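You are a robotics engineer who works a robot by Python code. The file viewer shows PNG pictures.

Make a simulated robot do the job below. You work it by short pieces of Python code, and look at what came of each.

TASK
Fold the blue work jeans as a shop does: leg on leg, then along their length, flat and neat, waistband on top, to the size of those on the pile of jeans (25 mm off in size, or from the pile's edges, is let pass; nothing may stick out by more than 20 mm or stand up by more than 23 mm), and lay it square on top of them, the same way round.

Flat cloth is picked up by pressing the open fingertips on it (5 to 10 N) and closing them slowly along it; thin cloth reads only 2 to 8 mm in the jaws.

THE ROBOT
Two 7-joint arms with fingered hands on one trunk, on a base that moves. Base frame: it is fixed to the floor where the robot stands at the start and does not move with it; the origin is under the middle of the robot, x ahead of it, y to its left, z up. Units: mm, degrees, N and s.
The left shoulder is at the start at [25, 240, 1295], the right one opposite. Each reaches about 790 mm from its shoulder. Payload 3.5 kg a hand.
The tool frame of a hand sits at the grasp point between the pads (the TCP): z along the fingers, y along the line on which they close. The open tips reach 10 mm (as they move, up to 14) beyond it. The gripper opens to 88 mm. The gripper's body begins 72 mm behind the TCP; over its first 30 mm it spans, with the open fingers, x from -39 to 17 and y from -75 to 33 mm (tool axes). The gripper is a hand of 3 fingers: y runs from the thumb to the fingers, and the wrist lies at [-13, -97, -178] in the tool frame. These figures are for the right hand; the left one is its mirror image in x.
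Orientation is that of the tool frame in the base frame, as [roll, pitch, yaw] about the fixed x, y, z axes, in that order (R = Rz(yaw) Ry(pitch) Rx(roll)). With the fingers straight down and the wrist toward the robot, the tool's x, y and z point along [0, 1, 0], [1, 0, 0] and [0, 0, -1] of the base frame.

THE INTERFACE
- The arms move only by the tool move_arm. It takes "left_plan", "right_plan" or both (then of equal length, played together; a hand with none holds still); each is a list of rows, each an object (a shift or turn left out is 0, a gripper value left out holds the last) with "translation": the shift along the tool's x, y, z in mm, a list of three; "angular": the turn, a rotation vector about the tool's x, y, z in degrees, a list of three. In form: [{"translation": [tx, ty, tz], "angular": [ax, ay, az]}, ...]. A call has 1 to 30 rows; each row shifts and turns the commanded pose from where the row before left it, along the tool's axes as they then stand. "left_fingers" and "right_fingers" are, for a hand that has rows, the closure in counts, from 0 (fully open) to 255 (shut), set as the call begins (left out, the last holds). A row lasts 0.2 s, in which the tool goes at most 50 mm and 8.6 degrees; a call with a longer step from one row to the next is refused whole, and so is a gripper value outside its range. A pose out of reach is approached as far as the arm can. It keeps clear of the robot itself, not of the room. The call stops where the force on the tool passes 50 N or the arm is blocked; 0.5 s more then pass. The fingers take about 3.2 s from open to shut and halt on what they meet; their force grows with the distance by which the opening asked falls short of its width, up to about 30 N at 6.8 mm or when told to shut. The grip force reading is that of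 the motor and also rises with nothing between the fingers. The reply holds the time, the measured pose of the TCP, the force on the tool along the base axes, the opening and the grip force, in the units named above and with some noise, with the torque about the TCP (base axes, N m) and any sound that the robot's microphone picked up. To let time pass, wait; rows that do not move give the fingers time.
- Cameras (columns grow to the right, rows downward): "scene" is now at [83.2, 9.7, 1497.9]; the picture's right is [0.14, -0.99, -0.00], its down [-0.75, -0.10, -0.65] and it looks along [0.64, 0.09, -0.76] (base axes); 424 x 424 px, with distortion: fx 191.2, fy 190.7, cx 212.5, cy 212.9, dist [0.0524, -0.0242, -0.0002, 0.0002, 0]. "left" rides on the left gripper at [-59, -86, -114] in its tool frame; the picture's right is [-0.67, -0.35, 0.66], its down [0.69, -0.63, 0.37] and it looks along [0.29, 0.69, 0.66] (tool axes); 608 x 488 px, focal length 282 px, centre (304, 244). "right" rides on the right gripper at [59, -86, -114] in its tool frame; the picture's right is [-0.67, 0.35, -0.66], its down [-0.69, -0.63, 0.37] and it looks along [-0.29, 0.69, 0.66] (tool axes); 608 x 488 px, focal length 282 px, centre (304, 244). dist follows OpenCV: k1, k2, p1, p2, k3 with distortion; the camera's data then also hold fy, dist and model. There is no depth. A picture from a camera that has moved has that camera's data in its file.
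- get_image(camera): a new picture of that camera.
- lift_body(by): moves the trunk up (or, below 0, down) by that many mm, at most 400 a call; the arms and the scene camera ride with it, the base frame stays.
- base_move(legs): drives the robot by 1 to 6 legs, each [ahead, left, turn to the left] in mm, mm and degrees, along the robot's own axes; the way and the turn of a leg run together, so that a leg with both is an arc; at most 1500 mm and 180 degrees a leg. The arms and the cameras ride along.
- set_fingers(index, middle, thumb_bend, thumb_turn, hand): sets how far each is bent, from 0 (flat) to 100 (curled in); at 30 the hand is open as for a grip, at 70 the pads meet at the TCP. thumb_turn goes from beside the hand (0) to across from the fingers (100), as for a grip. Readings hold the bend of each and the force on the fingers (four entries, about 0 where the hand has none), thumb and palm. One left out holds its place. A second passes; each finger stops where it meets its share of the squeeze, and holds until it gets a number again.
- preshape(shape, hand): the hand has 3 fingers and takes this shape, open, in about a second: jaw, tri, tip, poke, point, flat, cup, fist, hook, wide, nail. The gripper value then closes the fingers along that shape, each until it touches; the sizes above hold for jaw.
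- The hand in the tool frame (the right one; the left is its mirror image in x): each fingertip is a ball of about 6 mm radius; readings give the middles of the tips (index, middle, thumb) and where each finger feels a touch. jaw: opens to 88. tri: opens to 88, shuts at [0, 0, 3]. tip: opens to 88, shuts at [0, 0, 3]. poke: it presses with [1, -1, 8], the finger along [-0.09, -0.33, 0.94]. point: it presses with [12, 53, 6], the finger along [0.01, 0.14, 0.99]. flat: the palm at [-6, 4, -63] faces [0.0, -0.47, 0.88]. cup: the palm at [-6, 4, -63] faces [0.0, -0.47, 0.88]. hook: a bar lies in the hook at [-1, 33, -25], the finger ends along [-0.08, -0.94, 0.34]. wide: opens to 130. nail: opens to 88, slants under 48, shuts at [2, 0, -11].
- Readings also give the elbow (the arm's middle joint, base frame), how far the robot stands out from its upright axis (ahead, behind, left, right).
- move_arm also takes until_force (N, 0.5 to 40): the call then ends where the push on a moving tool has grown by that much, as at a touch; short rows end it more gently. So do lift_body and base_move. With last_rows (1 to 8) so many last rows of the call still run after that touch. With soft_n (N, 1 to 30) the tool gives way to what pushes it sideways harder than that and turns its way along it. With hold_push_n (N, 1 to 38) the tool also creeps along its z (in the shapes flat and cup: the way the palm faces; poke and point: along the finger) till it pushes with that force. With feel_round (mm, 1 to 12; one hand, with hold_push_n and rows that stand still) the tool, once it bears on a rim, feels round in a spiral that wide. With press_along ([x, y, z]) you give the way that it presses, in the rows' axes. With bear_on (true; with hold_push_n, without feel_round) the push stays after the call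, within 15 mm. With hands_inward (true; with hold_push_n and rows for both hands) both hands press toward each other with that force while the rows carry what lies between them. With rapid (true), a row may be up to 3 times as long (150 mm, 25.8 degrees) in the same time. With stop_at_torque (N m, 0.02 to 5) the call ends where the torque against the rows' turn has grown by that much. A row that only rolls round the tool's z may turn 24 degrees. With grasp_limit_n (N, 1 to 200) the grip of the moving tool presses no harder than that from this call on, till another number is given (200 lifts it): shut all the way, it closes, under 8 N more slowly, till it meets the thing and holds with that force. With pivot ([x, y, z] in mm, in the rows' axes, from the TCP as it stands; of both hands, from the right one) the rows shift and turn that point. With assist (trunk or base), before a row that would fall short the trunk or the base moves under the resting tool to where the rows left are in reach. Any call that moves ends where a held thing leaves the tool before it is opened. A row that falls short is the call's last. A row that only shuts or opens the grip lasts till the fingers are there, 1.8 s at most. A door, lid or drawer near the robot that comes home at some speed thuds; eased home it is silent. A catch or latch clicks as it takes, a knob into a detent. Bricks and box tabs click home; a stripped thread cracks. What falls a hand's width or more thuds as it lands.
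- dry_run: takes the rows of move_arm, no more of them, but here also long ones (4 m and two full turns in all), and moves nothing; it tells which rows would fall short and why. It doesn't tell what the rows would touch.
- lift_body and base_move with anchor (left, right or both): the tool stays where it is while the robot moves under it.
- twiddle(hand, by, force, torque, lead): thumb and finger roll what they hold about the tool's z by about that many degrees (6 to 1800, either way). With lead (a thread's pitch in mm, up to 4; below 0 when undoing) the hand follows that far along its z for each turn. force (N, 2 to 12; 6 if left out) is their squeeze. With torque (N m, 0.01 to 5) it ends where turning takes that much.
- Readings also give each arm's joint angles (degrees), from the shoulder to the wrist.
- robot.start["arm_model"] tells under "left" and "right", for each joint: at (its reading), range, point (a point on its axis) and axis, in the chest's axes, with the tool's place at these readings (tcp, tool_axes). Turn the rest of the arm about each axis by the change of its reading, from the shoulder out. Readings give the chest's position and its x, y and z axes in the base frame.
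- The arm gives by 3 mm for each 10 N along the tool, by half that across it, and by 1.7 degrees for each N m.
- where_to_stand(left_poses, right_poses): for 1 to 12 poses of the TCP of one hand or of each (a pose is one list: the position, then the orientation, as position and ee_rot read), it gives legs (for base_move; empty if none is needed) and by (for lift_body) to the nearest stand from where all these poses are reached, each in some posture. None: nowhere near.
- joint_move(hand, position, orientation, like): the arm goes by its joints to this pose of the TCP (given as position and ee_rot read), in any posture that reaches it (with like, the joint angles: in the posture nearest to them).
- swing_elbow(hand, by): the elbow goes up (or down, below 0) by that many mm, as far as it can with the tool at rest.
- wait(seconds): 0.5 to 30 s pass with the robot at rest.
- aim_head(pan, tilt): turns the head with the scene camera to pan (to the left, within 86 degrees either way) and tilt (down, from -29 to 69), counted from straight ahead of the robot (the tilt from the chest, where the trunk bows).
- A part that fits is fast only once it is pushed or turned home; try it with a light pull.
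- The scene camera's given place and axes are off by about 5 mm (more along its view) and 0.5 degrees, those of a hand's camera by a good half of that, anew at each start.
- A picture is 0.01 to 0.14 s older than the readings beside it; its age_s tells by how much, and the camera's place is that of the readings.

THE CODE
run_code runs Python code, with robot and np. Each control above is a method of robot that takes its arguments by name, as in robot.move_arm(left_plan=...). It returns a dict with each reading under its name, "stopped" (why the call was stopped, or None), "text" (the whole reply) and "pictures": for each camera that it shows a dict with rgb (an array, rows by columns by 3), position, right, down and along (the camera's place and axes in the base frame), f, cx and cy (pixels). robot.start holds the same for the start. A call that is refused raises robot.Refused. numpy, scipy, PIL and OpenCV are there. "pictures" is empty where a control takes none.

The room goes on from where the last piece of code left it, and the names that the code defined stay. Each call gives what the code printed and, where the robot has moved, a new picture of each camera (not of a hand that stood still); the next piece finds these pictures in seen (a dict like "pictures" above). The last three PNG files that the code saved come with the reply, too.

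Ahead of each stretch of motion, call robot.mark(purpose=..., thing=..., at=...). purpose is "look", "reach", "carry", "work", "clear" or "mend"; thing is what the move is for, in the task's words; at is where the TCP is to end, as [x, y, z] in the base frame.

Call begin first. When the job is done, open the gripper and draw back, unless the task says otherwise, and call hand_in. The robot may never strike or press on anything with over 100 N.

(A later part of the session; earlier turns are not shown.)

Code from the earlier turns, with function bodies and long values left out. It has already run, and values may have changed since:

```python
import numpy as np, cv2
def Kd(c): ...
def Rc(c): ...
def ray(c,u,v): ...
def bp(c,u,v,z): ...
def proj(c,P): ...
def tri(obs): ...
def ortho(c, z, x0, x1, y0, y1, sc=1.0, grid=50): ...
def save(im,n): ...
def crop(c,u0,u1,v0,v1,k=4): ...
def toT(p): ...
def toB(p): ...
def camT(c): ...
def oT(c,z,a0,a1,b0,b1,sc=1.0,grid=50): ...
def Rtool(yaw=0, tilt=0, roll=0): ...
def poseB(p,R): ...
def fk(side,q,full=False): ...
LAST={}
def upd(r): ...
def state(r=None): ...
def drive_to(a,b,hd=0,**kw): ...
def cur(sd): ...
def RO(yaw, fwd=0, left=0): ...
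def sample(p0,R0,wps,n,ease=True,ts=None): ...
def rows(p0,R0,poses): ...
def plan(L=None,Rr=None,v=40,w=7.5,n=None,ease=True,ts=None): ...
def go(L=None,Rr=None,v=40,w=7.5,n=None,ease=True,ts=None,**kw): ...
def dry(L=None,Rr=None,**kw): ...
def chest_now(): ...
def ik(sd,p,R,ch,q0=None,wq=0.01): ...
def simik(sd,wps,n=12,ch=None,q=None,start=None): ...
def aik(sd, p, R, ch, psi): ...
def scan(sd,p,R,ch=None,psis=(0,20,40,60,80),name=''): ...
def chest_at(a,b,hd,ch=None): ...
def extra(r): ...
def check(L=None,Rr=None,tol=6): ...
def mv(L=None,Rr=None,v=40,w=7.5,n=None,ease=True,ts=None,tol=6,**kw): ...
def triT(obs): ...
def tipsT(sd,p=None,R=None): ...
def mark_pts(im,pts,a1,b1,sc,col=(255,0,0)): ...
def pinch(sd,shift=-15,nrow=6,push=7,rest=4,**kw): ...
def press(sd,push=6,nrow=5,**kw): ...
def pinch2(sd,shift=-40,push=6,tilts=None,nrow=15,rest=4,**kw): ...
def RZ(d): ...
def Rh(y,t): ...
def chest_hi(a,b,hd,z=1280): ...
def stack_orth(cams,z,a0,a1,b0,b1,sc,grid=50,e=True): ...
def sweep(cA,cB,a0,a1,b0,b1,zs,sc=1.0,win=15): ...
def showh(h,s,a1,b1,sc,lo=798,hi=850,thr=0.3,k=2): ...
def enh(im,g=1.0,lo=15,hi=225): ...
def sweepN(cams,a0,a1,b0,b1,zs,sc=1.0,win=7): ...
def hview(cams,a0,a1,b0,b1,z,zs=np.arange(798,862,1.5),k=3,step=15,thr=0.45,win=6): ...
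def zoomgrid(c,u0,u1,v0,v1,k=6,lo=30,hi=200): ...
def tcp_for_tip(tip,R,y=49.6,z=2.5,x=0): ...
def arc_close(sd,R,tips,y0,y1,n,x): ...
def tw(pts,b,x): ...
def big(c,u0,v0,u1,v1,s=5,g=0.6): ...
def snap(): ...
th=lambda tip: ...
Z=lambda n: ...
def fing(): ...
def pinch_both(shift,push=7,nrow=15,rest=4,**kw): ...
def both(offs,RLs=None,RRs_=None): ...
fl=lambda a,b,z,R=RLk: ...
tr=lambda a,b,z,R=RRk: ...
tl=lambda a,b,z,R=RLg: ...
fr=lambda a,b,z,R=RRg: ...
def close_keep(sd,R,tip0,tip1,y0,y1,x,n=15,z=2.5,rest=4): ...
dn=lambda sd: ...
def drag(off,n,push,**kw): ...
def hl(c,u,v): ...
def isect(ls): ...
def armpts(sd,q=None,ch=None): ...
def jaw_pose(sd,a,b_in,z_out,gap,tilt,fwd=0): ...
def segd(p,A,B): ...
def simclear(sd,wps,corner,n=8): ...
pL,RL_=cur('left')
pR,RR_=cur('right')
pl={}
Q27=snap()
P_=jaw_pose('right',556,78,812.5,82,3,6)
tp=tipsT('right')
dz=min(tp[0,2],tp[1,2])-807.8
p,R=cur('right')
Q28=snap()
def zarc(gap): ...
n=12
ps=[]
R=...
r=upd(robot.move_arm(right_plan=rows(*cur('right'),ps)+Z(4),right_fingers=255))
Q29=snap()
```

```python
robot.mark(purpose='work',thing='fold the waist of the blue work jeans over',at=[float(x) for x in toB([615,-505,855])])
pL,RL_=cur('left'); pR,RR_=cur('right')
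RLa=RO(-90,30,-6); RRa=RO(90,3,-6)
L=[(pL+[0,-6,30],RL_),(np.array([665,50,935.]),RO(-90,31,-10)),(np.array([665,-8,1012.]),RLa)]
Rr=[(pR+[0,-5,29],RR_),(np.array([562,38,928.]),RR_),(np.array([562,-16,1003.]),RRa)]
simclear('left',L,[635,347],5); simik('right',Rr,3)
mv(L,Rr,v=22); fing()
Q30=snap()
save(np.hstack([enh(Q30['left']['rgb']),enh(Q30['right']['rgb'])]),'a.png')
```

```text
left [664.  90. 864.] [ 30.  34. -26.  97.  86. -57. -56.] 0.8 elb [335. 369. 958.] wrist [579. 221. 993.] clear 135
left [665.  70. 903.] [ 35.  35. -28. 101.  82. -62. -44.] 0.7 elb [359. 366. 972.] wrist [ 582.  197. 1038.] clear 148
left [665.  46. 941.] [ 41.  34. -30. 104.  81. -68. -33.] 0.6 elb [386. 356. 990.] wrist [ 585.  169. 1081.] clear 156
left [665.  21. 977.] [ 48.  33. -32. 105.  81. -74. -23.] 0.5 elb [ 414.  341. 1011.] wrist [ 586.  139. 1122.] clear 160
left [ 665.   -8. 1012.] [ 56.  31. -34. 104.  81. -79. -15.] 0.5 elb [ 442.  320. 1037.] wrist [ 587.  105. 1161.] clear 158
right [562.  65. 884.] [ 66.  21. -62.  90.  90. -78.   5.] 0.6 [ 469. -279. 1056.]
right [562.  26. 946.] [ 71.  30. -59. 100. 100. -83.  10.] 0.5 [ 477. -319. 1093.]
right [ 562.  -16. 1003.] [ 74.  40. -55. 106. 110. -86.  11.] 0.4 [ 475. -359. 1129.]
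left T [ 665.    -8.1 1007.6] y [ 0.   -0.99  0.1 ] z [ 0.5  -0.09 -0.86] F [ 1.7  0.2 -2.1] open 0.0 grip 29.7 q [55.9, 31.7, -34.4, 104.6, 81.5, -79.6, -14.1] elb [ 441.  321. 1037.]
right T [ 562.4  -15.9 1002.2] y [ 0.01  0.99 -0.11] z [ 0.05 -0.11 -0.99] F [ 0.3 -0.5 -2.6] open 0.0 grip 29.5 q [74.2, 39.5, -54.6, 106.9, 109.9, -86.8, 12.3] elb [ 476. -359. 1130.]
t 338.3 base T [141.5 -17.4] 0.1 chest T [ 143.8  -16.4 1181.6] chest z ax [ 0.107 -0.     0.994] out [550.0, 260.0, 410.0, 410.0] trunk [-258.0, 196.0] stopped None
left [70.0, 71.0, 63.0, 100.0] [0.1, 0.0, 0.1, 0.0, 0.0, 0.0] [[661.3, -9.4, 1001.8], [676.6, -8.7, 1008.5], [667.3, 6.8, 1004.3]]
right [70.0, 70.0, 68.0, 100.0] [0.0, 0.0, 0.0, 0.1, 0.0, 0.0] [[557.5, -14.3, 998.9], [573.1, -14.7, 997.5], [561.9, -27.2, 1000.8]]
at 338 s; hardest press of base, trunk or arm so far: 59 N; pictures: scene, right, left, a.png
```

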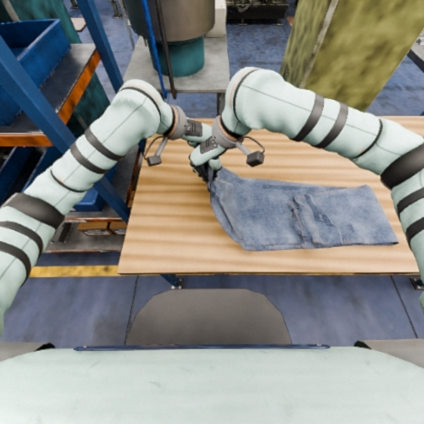

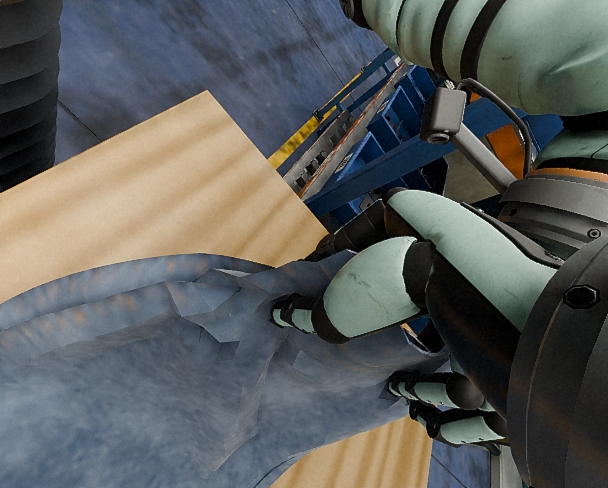

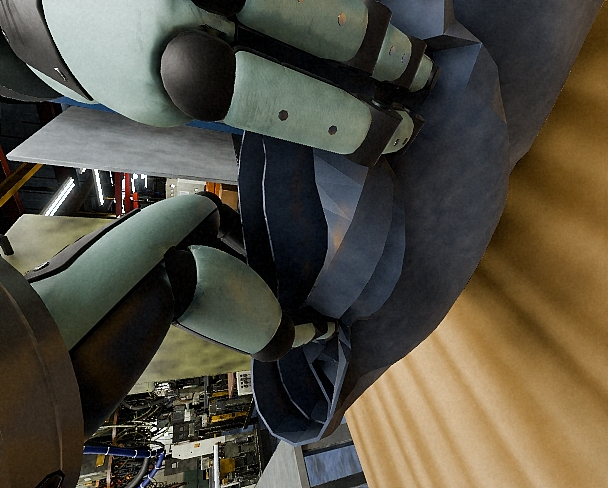

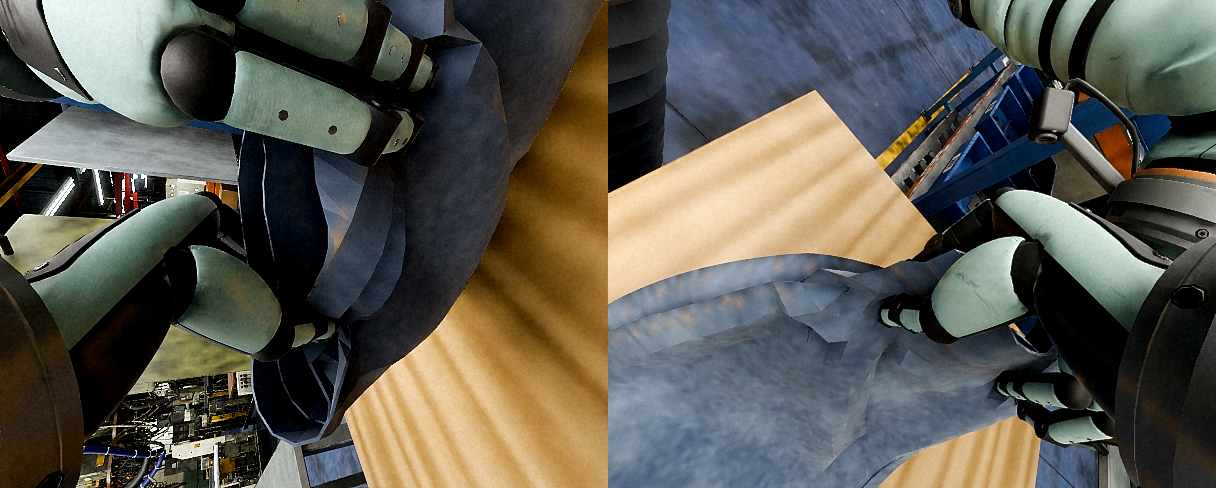

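```python
L=[(np.array([665,-55,1048.]),RO(-90,30,-2)),(np.array([665,-98,1068.]),RO(-90,30,2))]
Rr=[(np.array([562,-60,1040.]),RO(90,3,-2)),(np.array([562,-100,1058.]),RO(90,3,2))]
simik('left',L,2); simik('right',Rr,2)
mv(L,Rr,v=22)
r=drive_to(141.5,-17-245,0.1); extra(r); state(); fing()
Q31=snap()
save(np.hstack([enh(Q31['left']['rgb']),enh(Q31['right']['rgb'])]),'a.png')
save(enh(oT(Q31['scene'],812,380,850,-700,100,1.5,50)),'b.png')
```

```text
left [ 665.  -50. 1045.] [ 66.  27. -38. 100.  82. -86.  -6.] 0.5 [ 474.  283. 1070.]
left [ 665.  -98. 1068.] [ 75.  20. -42.  92.  82. -90.  -1.] 0.5 [ 493.  234. 1104.]
right [ 562.  -55. 1037.] [ 72.  48. -48. 111. 117. -87.   8.] 0.4 [ 461. -399. 1139.]
right [ 562. -100. 1058.] [ 67.  56. -41. 114. 124. -86.   1.] 0.5 [ 433. -440. 1140.]
left T [ 665.4  -98.3 1068.4] y [-0.   -1.   -0.03] z [ 0.5   0.02 -0.86] F [-0.4  0.4 -2.3] open 0.0 grip 30.3 q [75.4, 21.1, -42.0, 93.1, 82.7, -89.3, -1.2] elb [ 490.  237. 1109.]
right T [ 561.7 -101.  1057.3] y [-0.    1.    0.04] z [ 0.06  0.04 -1.  ] F [-0.1 -0.7 -3.7] open 0.0 grip 30.2 q [66.5, 55.6, -40.9, 114.1, 123.4, -85.8, 1.4] elb [ 430. -442. 1140.]
t 340.9 base T [141.5 -17.4] 0.1 chest T [ 143.6  -17.4 1182.1] chest z ax [ 0.107 -0.001  0.994] out [550.0, 260.0, 320.0, 500.0] trunk [-258.0, 196.0] stopped None
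left T [ 664.8 -340.2 1068.6] y [-0.   -1.   -0.03] z [ 0.5   0.03 -0.87] F [ 0.5  0.8 -0.8] open 0.0 grip 29.8 q [75.7, 21.1, -42.2, 93.0, 83.0, -89.7, -1.0] elb [ 491.   -6. 1110.]
right T [ 561.6 -342.7 1057.4] y [-0.    1.    0.04] z [ 0.06  0.04 -1.  ] F [-0.3 -1.2 -2.2] open 0.0 grip 29.9 q [66.5, 55.6, -40.9, 114.1, 123.4, -85.8, 1.5] elb [ 430. -683. 1140.]
t 343.3 base T [ 141.5 -261.1] 0.0 chest T [ 143.6 -259.4 1182.1] chest z ax [ 0.107 -0.001  0.994] out [550.0, 260.0, 320.0, 500.0] trunk [-258.0, 196.0] stopped None
left [71.0, 71.0, 63.0, 100.0] [0.0, 0.0, 0.1, 0.0, 0.0, 0.0] [[661.3, -340.5, 1063.3], [675.1, -339.9, 1070.4], [667.2, -325.0, 1067.3]]
right [70.0, 70.0, 68.0, 100.0] [0.0, 0.0, 0.0, 0.0, 0.1, 0.0] [[556.8, -340.7, 1054.3], [572.4, -340.7, 1053.1], [561.2, -353.7, 1054.3]]
at 344 s; hardest press of base, trunk or arm so far: 59 N; pictures: scene, right, left, a.png, b.png
```

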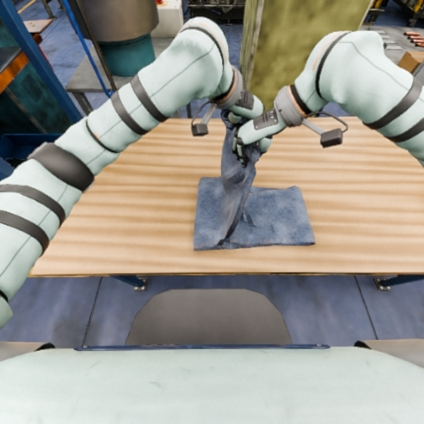

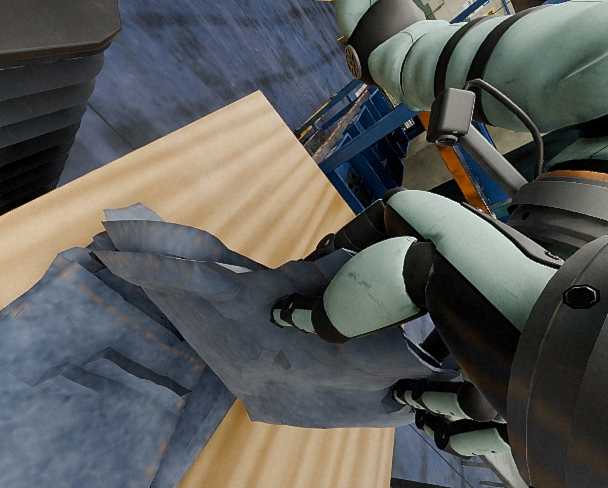

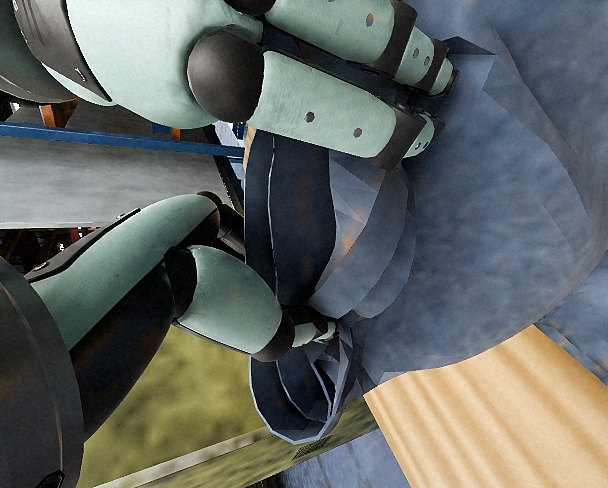

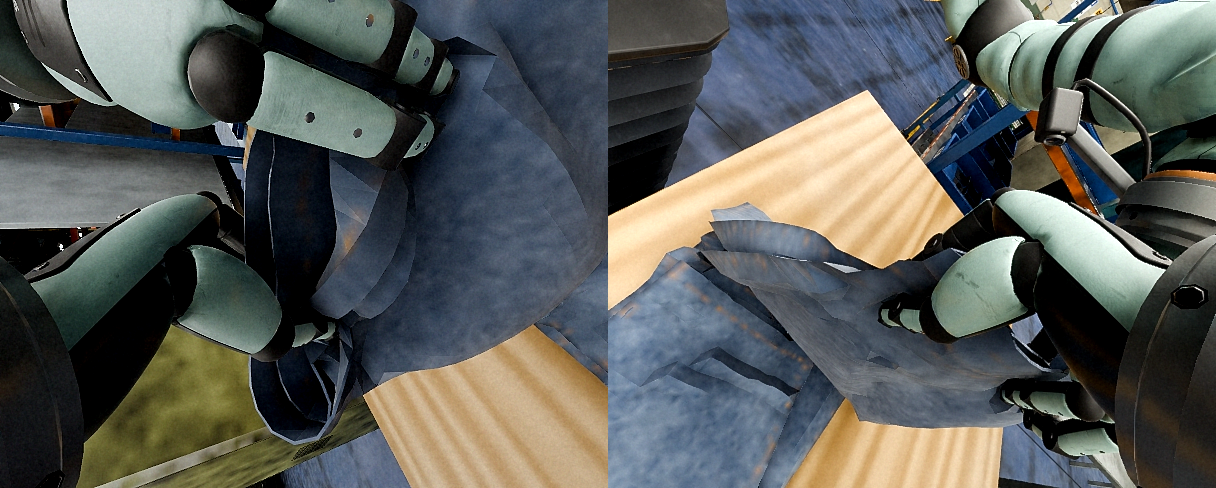

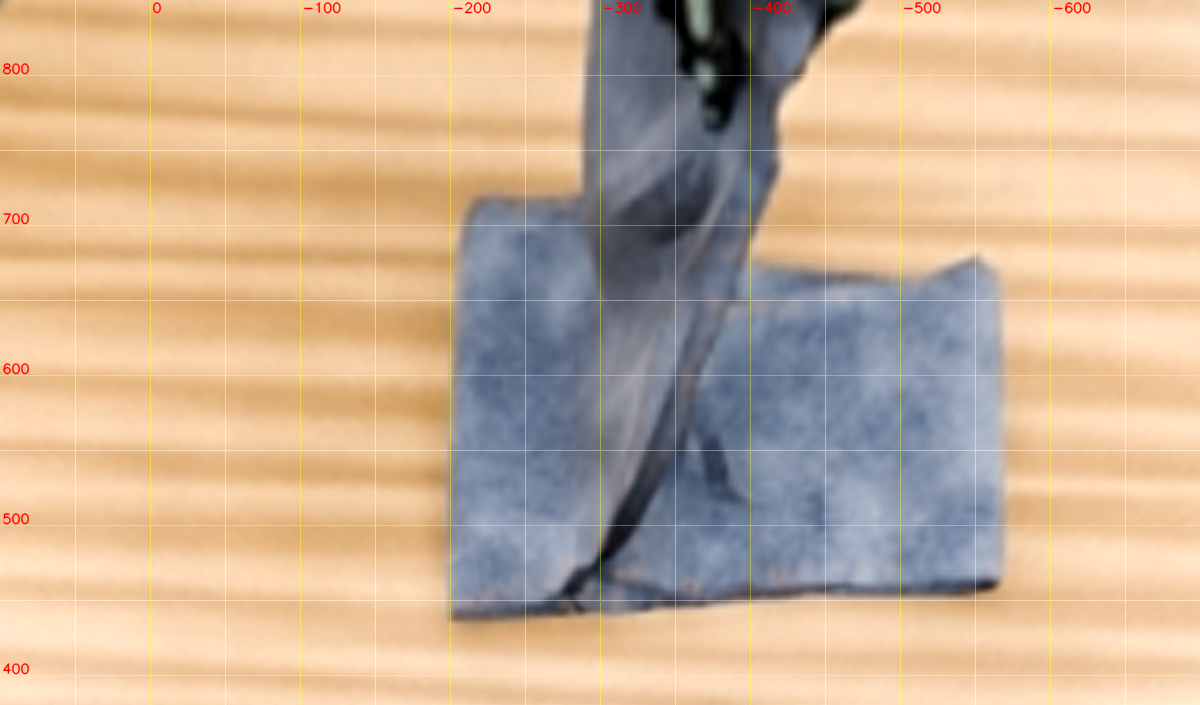

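```python
r=drive_to(141.5,-470,0.0,anchor='both'); extra(r); state()
L=[(np.array([665,-415,1018.]),RO(-90,30,10)),(np.array([665,-478,940.]),RO(-90,30,18)),(np.array([665,-508,868.]),RO(-90,30,22))]
Rr=[(np.array([562,-408,1010.]),RO(90,3,10)),(np.array([562,-466,936.]),RO(90,3,18)),(np.array([562,-492,866.]),RO(90,3,22))]
simik('left',L,3); simik('right',Rr,3)
mv(L,Rr,v=22); fing()
Q32=snap()
save(np.hstack([enh(Q32['left']['rgb']),enh(Q32['right']['rgb'])]),'a.png')
save(enh(oT(Q32['scene'],820,380,850,-700,100,1.5,50)),'b.png')
```

```text
left T [ 665.4 -332.4 1068.9] y [-0.01 -1.   -0.03] z [ 0.5   0.02 -0.87] F [-1.5 -0.1 -1.9] open 0.0 grip 30.1 q [57.9, 49.0, -26.2, 108.6, 102.4, -90.8, -17.1] elb [ 426.  -45. 1094.]
right T [ 561.7 -334.2 1057.4] y [0.   1.   0.04] z [ 0.06  0.04 -1.  ] F [ 0.9 -0.6 -2.6] open 0.0 grip 29.8 q [84.0, 22.8, -53.9, 93.6, 105.7, -81.4, 15.2] elb [ 497. -706. 1151.]
t 348.3 base T [ 138.3 -461.7] -0.2 chest T [ 142.7 -457.2 1182.4] chest z ax [ 0.107 -0.     0.994] out [550.0, 260.0, 490.0, 320.0] trunk [-258.0, 196.0] stopped None
left [ 665. -409. 1023.] [ 63.  37. -38. 105.  89. -94.  -8.] 0.7 [ 461. -109. 1079.]
left [ 665. -469.  955.] [ 65.  25. -48.  95.  76. -94.  -6.] 0.6 [ 470. -171. 1058.]
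left [ 665. -508.  868.] [ 63.  15. -56.  81.  64. -86. -10.] 0.8 [ 460. -221. 1031.]
right [ 562. -405. 1013.] [ 67.  34. -48. 105. 103. -75.   5.] 0.8 [ 468. -785. 1087.]
right [ 562. -459.  949.] [ 49.  39. -43. 108. 103. -68. -14.] 1.0 [ 411. -835. 1025.]
right [ 562. -492.  866.] [ 35.  37. -38. 100. 107. -64. -37.] 1.2 [ 355. -843.  975.]
left T [ 665.  -509.5  867.4] y [ 0.   -0.93 -0.38] z [ 0.5   0.33 -0.8 ] F [ 1.4 -0.6 -0.1] open 0.0 grip 29.8 q [63.2, 14.9, -56.9, 81.5, 64.0, -85.5, -9.6] elb [ 459. -222. 1034.]
right T [ 561.  -492.8  865.8] y [0.   0.93 0.38] z [ 0.05  0.38 -0.92] F [-1.  -1.  -1.8] open 0.0 grip 30.1 q [35.8, 37.5, -39.4, 100.6, 107.4, -63.0, -37.3] elb [ 354. -847.  978.]
t 352.9 base T [ 138.2 -461.5] -0.2 chest T [ 141.8 -458.4 1182.5] chest z ax [ 0.106 -0.002  0.994] out [550.0, 260.0, 310.0, 460.0] trunk [-258.0, 196.0] stopped None
left [71.0, 71.0, 63.0, 100.0] [0.0, 0.1, 0.1, 0.0, 0.0, 0.0] [[661.6, -507.5, 862.1], [674.6, -509.3, 868.2], [666.9, -494.8, 870.9]]
right [71.0, 70.0, 68.0, 100.0] [0.0, 0.1, 0.0, 0.0, 0.0, 0.0] [[555.6, -490.7, 862.6], [570.5, -487.9, 863.1], [562.6, -500.9, 859.0]]
at 353 s; hardest press of base, trunk or arm so far: 59 N; pictures: scene, right, left, a.png, b.png
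```

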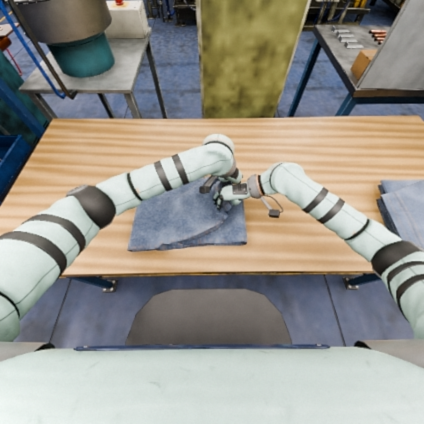

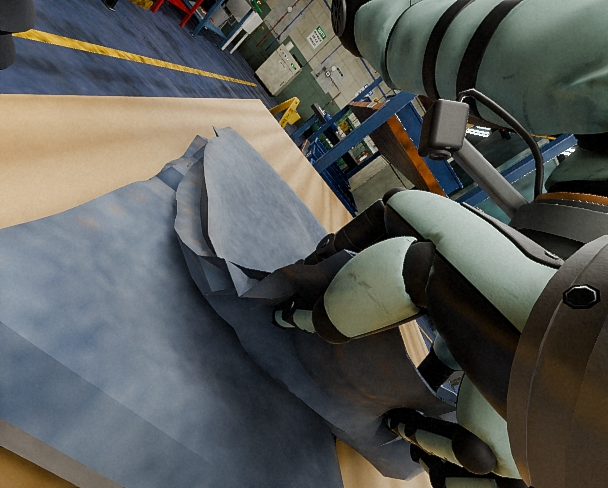

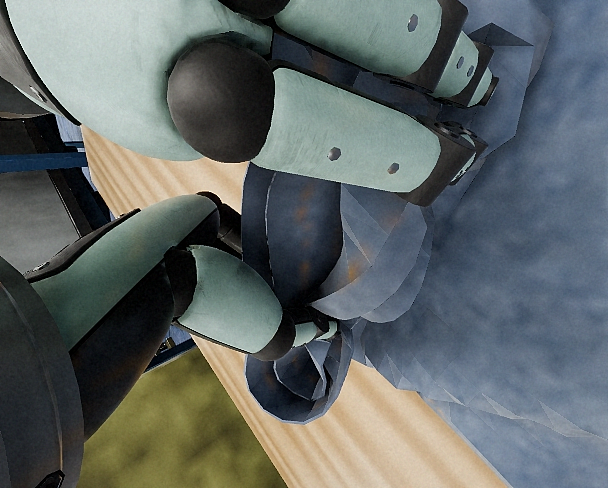

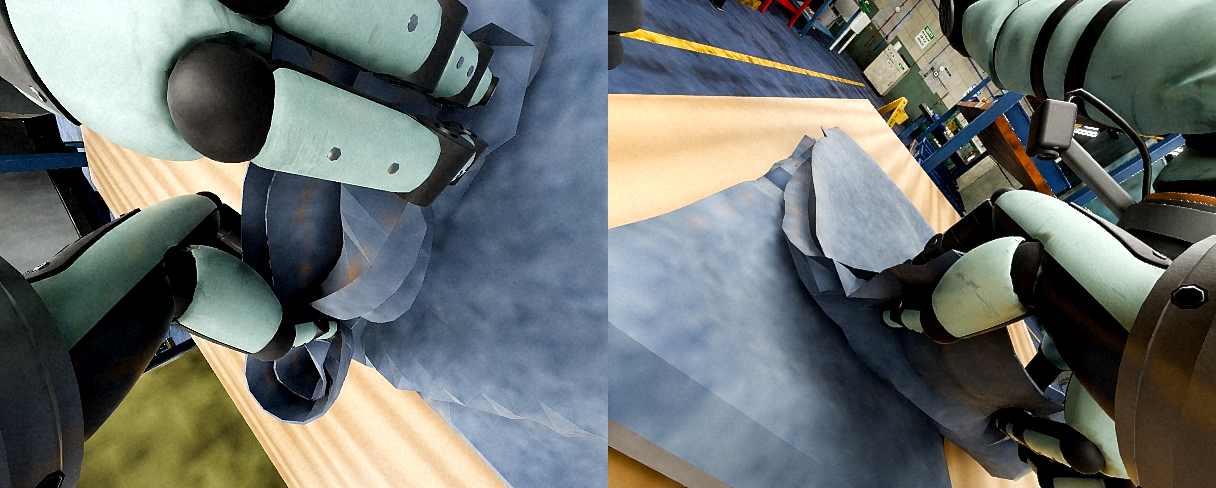

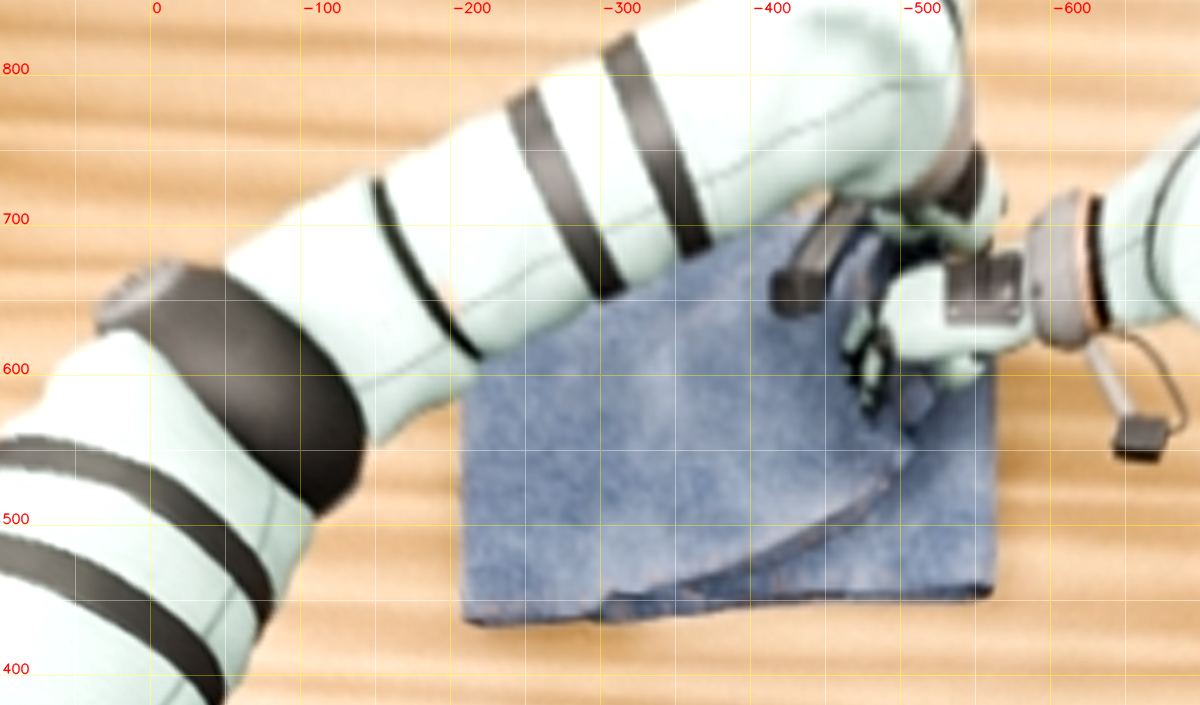

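```python
L,Rr=both([[0,0,-18]]); mv(L,Rr,n=3)
robot.mark(purpose='clear',thing='waistband of the blue work jeans',at=[float(x) for x in toB([615,-545,852])])
L=[(np.array([665,-553,853.]),RO(-90,28,8))]; Rr=[(np.array([562,-537,851.]),RO(90,3,8))]
simik('left',L,2)
mv(L,Rr,n=15,ease=False,left_fingers=0,right_fingers=0); fing()
Q33=snap()
save(np.hstack([enh(Q33['left']['rgb']),enh(Q33['right']['rgb'])]),'a.png')
save(np.hstack([big(Q33['right'],130,150,460,480,3,0.65),big(Q33['left'],190,130,520,460,3,0.65)]),'b.png')
```

```text
left T [ 665.  -509.9  850.1] y [ 0.   -0.93 -0.38] z [ 0.5   0.33 -0.8 ] F [-0.6 -0.4  1. ] open 0.0 grip 29.9 q [62.0, 14.2, -57.8, 79.6, 61.8, -82.7, -11.1] elb [ 455. -223. 1027.]
right T [ 561.8 -493.3  848.4] y [0.   0.93 0.38] z [ 0.05  0.38 -0.92] F [-0.8 -1.8  0.1] open 0.0 grip 30.2 q [34.6, 36.2, -39.6, 98.1, 107.3, -62.6, -40.6] elb [ 350. -842.  971.]
t 354.0 base T [ 138.2 -461.5] -0.2 chest T [ 141.7 -458.5 1182.5] chest z ax [ 0.106 -0.002  0.994] out [550.0, 260.0, 310.0, 460.0] trunk [-258.0, 196.0] stopped None
left [ 665. -531.  852.] [ 61.  13. -56.  78.  61. -76. -14.] 0.3 [ 453. -228. 1021.]
left [ 665. -553.  853.] [ 60.  12. -54.  76.  61. -69. -16.] 0.3 [ 448. -232. 1015.]
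left T [ 664.9 -553.6  853.2] y [-0.   -0.99 -0.14] z [ 0.47  0.12 -0.87] F [2.2 0.9 0.3] open 87.0 grip 0.1 q [59.5, 12.0, -54.1, 77.3, 60.6, -69.0, -16.0] elb [ 446. -230. 1015.]
right T [ 562.3 -536.7  851. ] y [0.   0.99 0.14] z [ 0.05  0.14 -0.99] F [-0.5 -0.5 -0.8] open 87.8 grip 0.1 q [40.4, 43.7, -44.3, 103.3, 101.7, -68.8, -26.6] elb [ 368. -868. 1008.]
t 357.4 base T [ 138.2 -461.5] -0.2 chest T [ 141.9 -458.5 1182.5] chest z ax [ 0.106 -0.002  0.994] out [550.0, 260.0, 310.0, 480.0] trunk [-258.0, 196.0] stopped None
left [30.0, 30.0, 34.0, 99.0] [0.1, 0.0, 0.0, 0.1, 0.0, 0.1] [[660.5, -602.8, 842.1], [673.9, -603.8, 847.8], [665.0, -503.0, 860.3]]
right [30.0, 30.0, 30.0, 97.0] [0.0, 0.1, 0.0, 0.0, 0.0, 0.0] [[557.7, -488.2, 855.6], [572.5, -487.2, 855.4], [561.6, -586.6, 843.6]]
at 357 s; hardest press of base, trunk or arm so far: 59 N; pictures: scene, right, left, a.png, b.png
```

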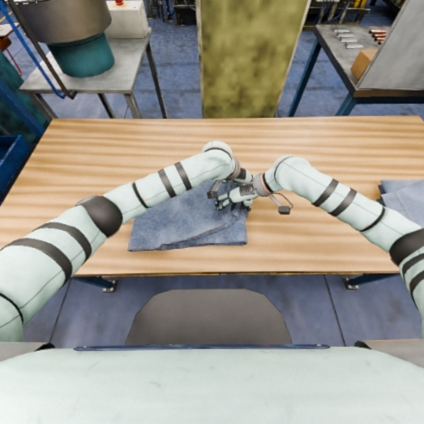

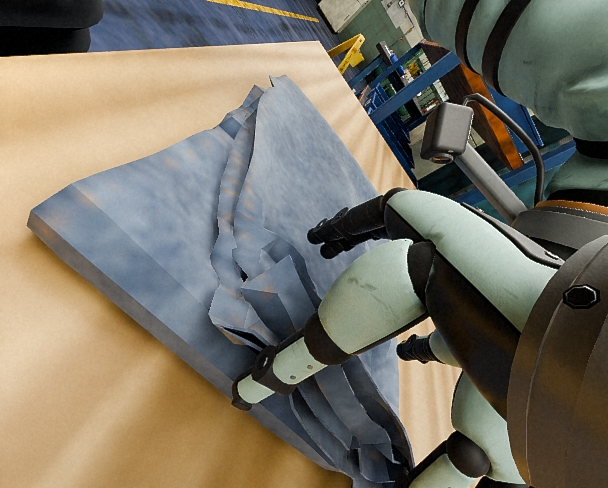

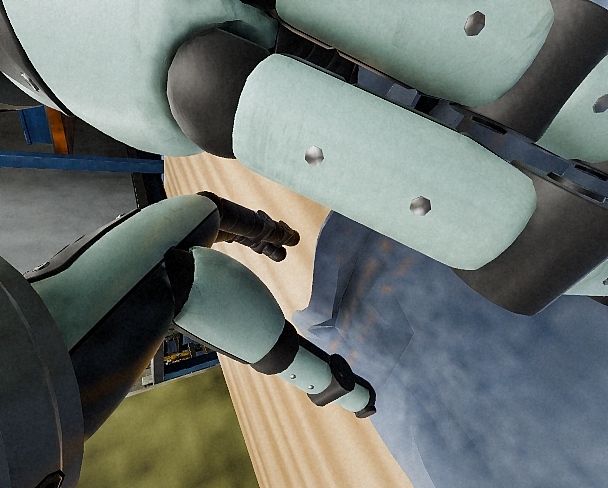

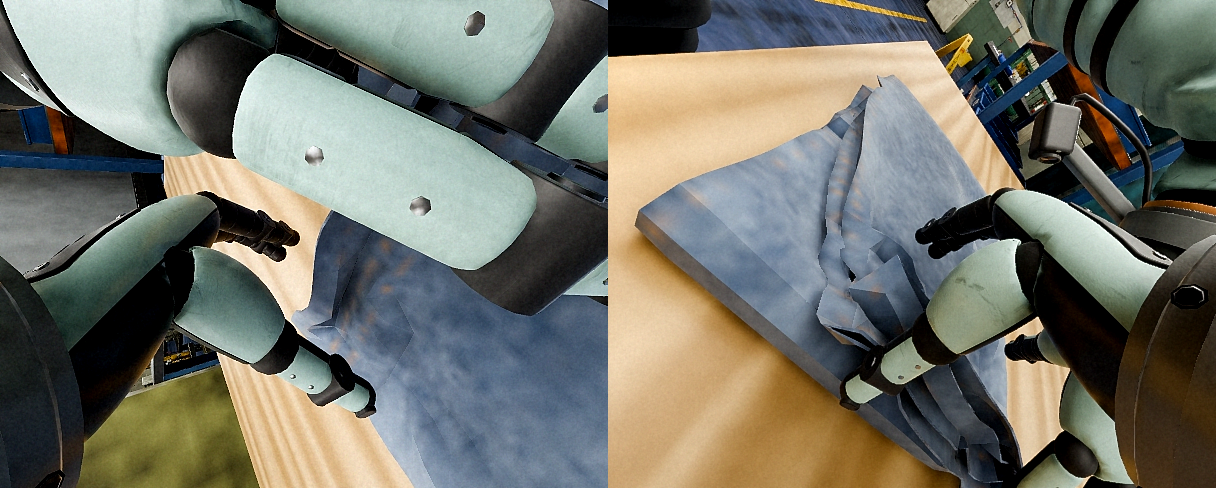

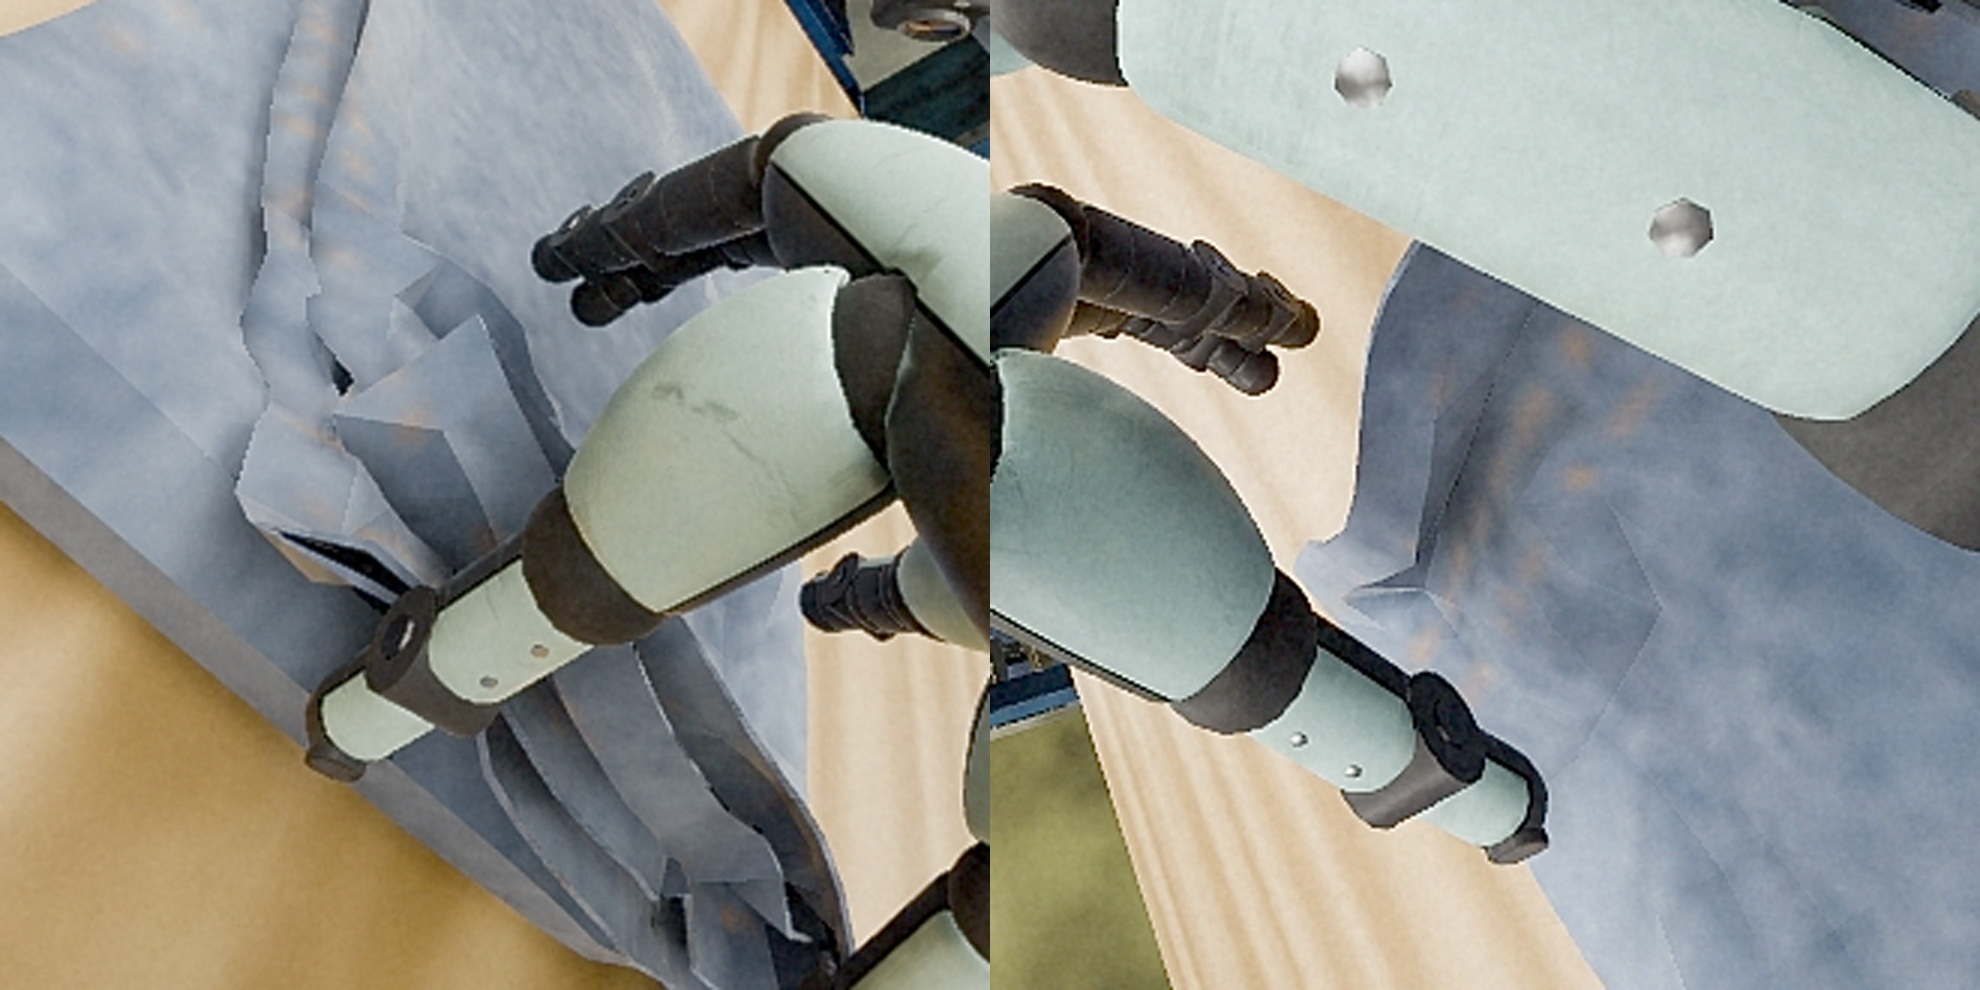

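```python
for z in (825,845):
    save(np.hstack([enh(oT(Q33[k],z,440,760,-640,-400,2.6,20)) for k in ('right','left','scene')]),'z%d.png'%z)
print(np.round(toT(Q33['right']['position'])),np.round(toT(Q33['left']['position'])),np.round(toT(Q33['scene']['position'])))
```

```text
[ 498. -637.  948.] [ 559. -479.  937.] [ 256. -459. 1369.]
at 357 s; hardest press of base, trunk or arm so far: 59 N; pictures: z825.png, z845.png
```

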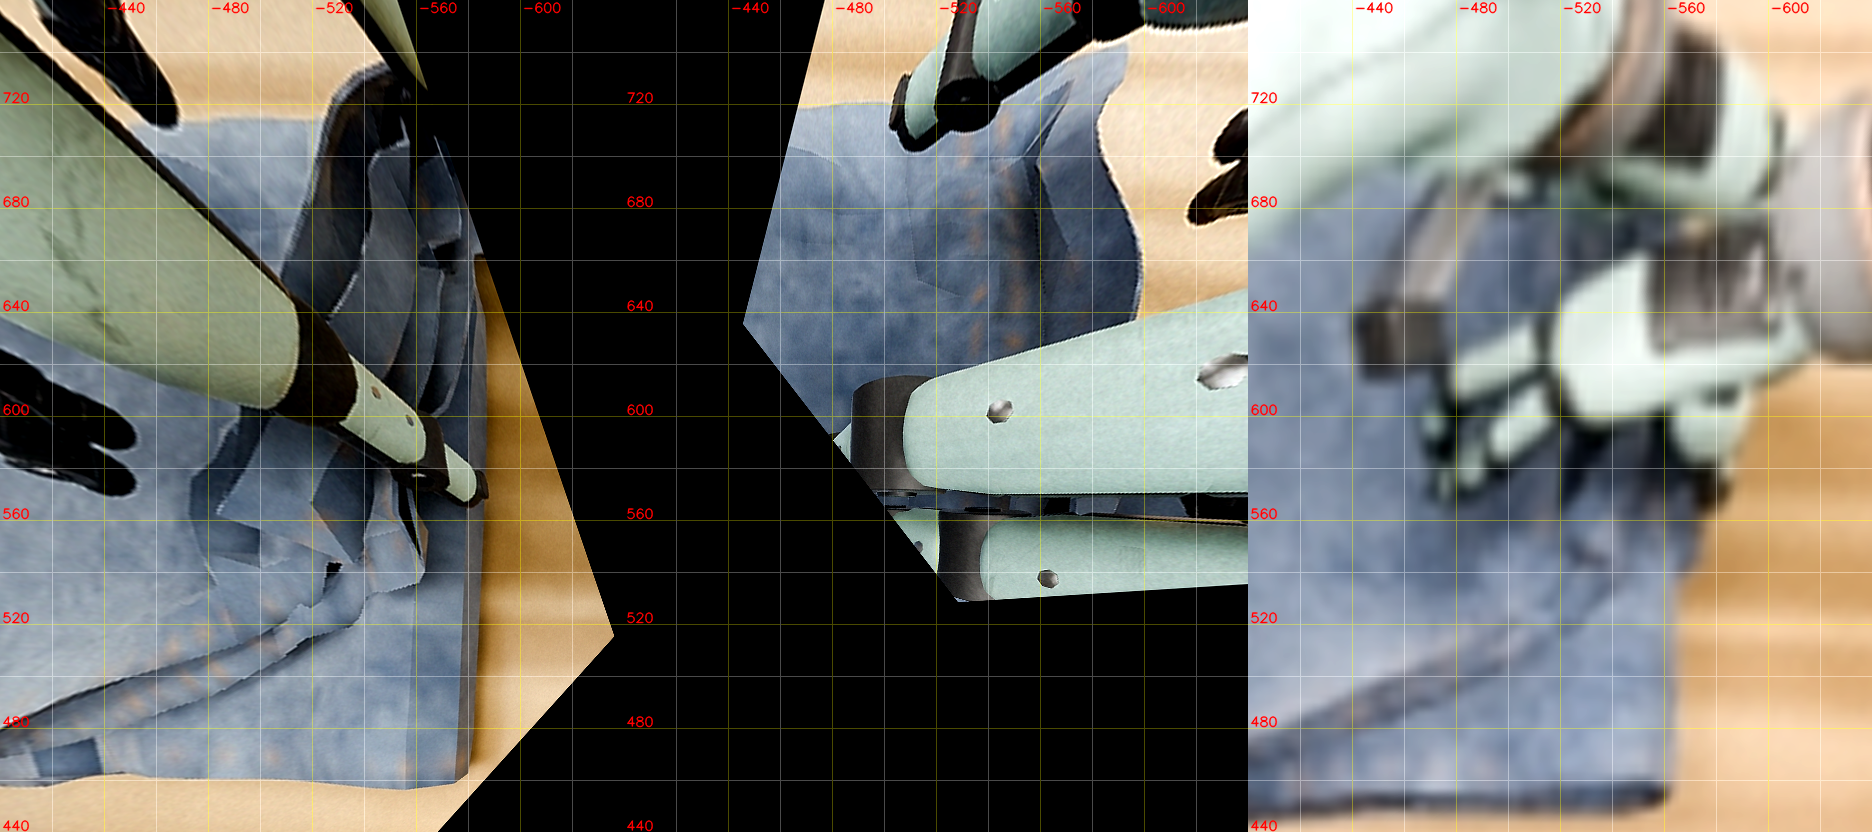

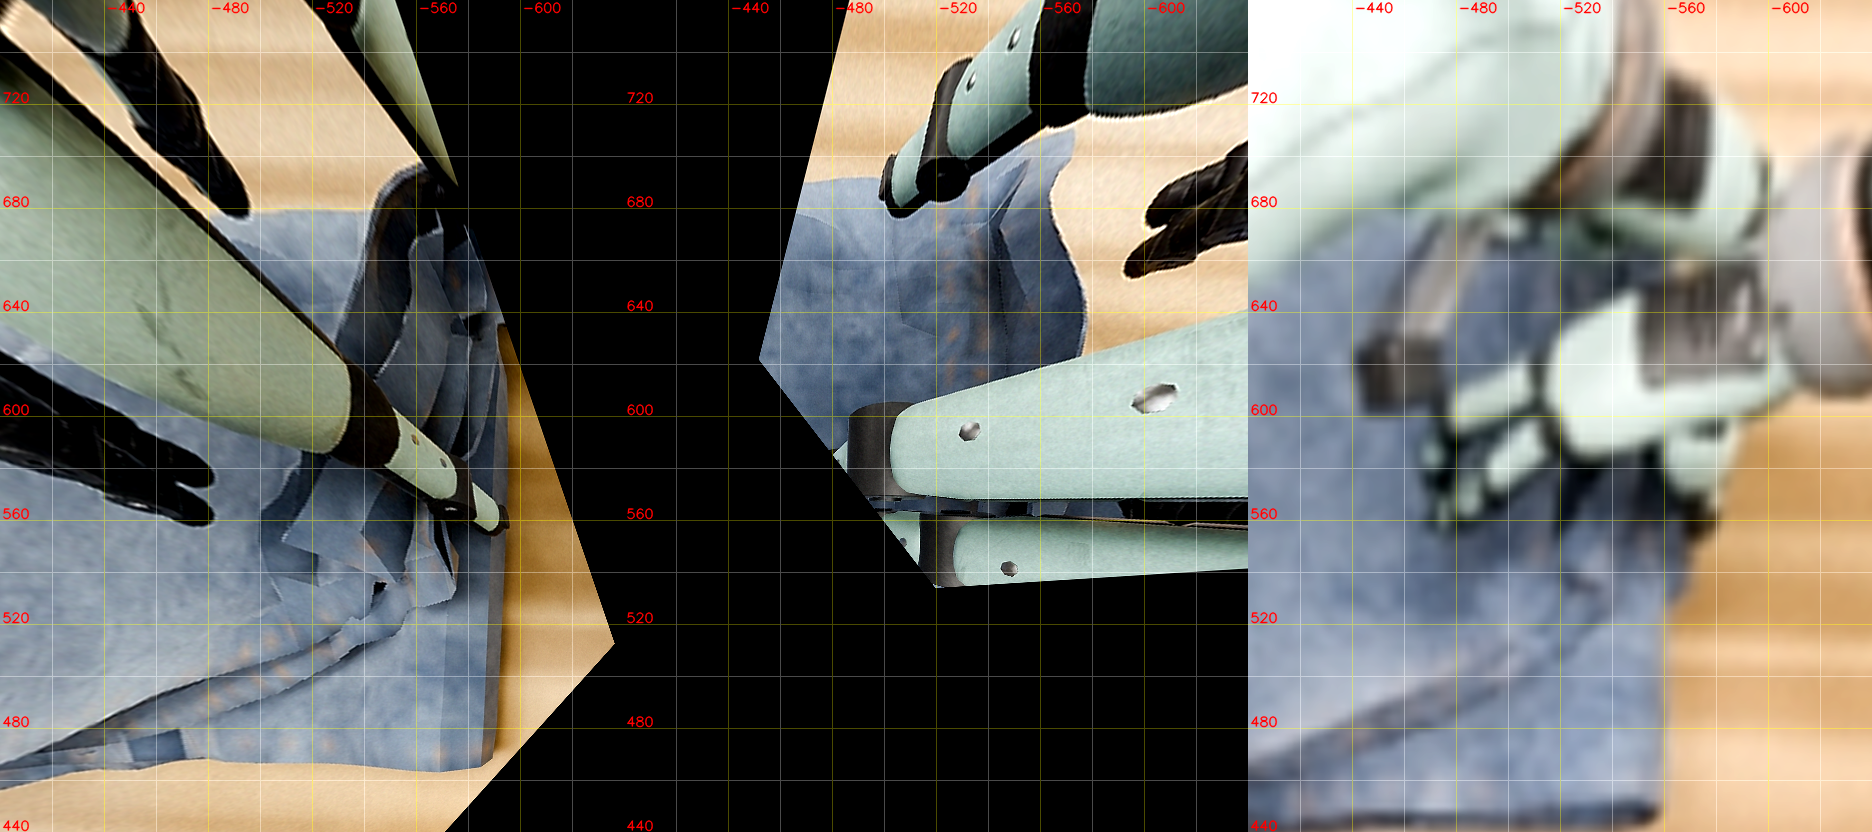

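```python
robot.mark(purpose='work',thing='smooth the waistband of the blue work jeans',at=[float(x) for x in toB([610,-650,862])])
RLs=RO(-90,20,-10); RRs2=RO(90,2,-10)
path=[(-484,847),(-500,841),(-530,842),(-560,842),(-585,842),(-603,856)]
L=[tl(652,b,z,RLs) for b,z in path]; Rr=[fr(561,b,z,RRs2) for b,z in path]
simik('left',L,4); simik('right',Rr,4)
mv(L,Rr,v=12,w=5); fing()
Q34=snap()
save(np.hstack([enh(Q34['left']['rgb']),enh(Q34['right']['rgb'])]),'a.png')
save(np.hstack([big(Q34['right'],130,50,460,380,3,0.65),big(Q34['scene'],115,160,280,325,6,0.8)]),'b.png')
```

```text
left [ 653. -534.  857.] [ 53.  18. -50.  83.  68. -62. -22.] 0.5 [ 433. -192.  997.]
left [ 651. -552.  851.] [ 52.  15. -48.  79.  72. -56. -28.] 0.5 [ 427. -200.  988.]
left [ 651. -605.  852.] [ 56.   7. -49.  71.  69. -54. -27.] 0.5 [ 434. -247.  997.]
left [ 651. -652.  866.] [ 61.   0. -49.  62.  67. -53. -26.] 0.5 [ 439. -290. 1015.]
right [ 559. -532.  858.] [ 50.  43. -52. 105.  97. -79. -10.] 0.9 [ 405. -851. 1032.]
right [ 559. -562.  852.] [ 50.  46. -53. 105.  98. -82.  -9.] 0.1 [ 402. -863. 1042.]
right [ 559. -609.  853.] [ 47.  52. -50. 107. 102. -81. -15.] 0.4 [ 381. -893. 1051.]
right [ 559. -651.  867.] [ 44.  58. -46. 108. 107. -81. -20.] 0.3 [ 362. -919. 1069.]
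left T [ 651.5 -651.6  865.8] y [ 0.   -0.99  0.17] z [ 0.34 -0.16 -0.93] F [ 0.6  0.4 -0.2] open 81.9 grip 0.0 q [61.4, 1.0, -49.8, 62.6, 67.7, -52.6, -25.3] elb [ 439. -287. 1018.]
right T [ 559.8 -651.2  867.3] y [-0.    0.98 -0.17] z [ 0.04 -0.17 -0.98] F [-1.  -0.9 -1. ] open 88.0 grip 0.0 q [45.1, 58.9, -47.2, 108.2, 107.0, -80.7, -19.9] elb [ 362. -920. 1073.]
t 363.1 base T [ 138.2 -461.5] -0.2 chest T [ 141.9 -459.1 1182.9] chest z ax [ 0.105 -0.002  0.994] out [530.0, 260.0, 310.0, 540.0] trunk [-258.0, 196.0] stopped None
left [30.0, 30.0, 36.0, 97.0] [0.0, 0.1, 0.0, 0.1, 0.0, 0.0] [[646.8, -701.7, 870.9], [660.9, -701.2, 874.6], [652.2, -602.3, 856.7]]
right [30.0, 30.0, 29.0, 97.0] [0.0, 0.1, 0.1, 0.0, 0.0, 0.0] [[554.5, -601.5, 856.8], [569.8, -602.8, 856.1], [559.3, -701.0, 875.6]]
at 363 s; hardest press of base, trunk or arm so far: 59 N; pictures: scene, right, left, a.png, b.png
```

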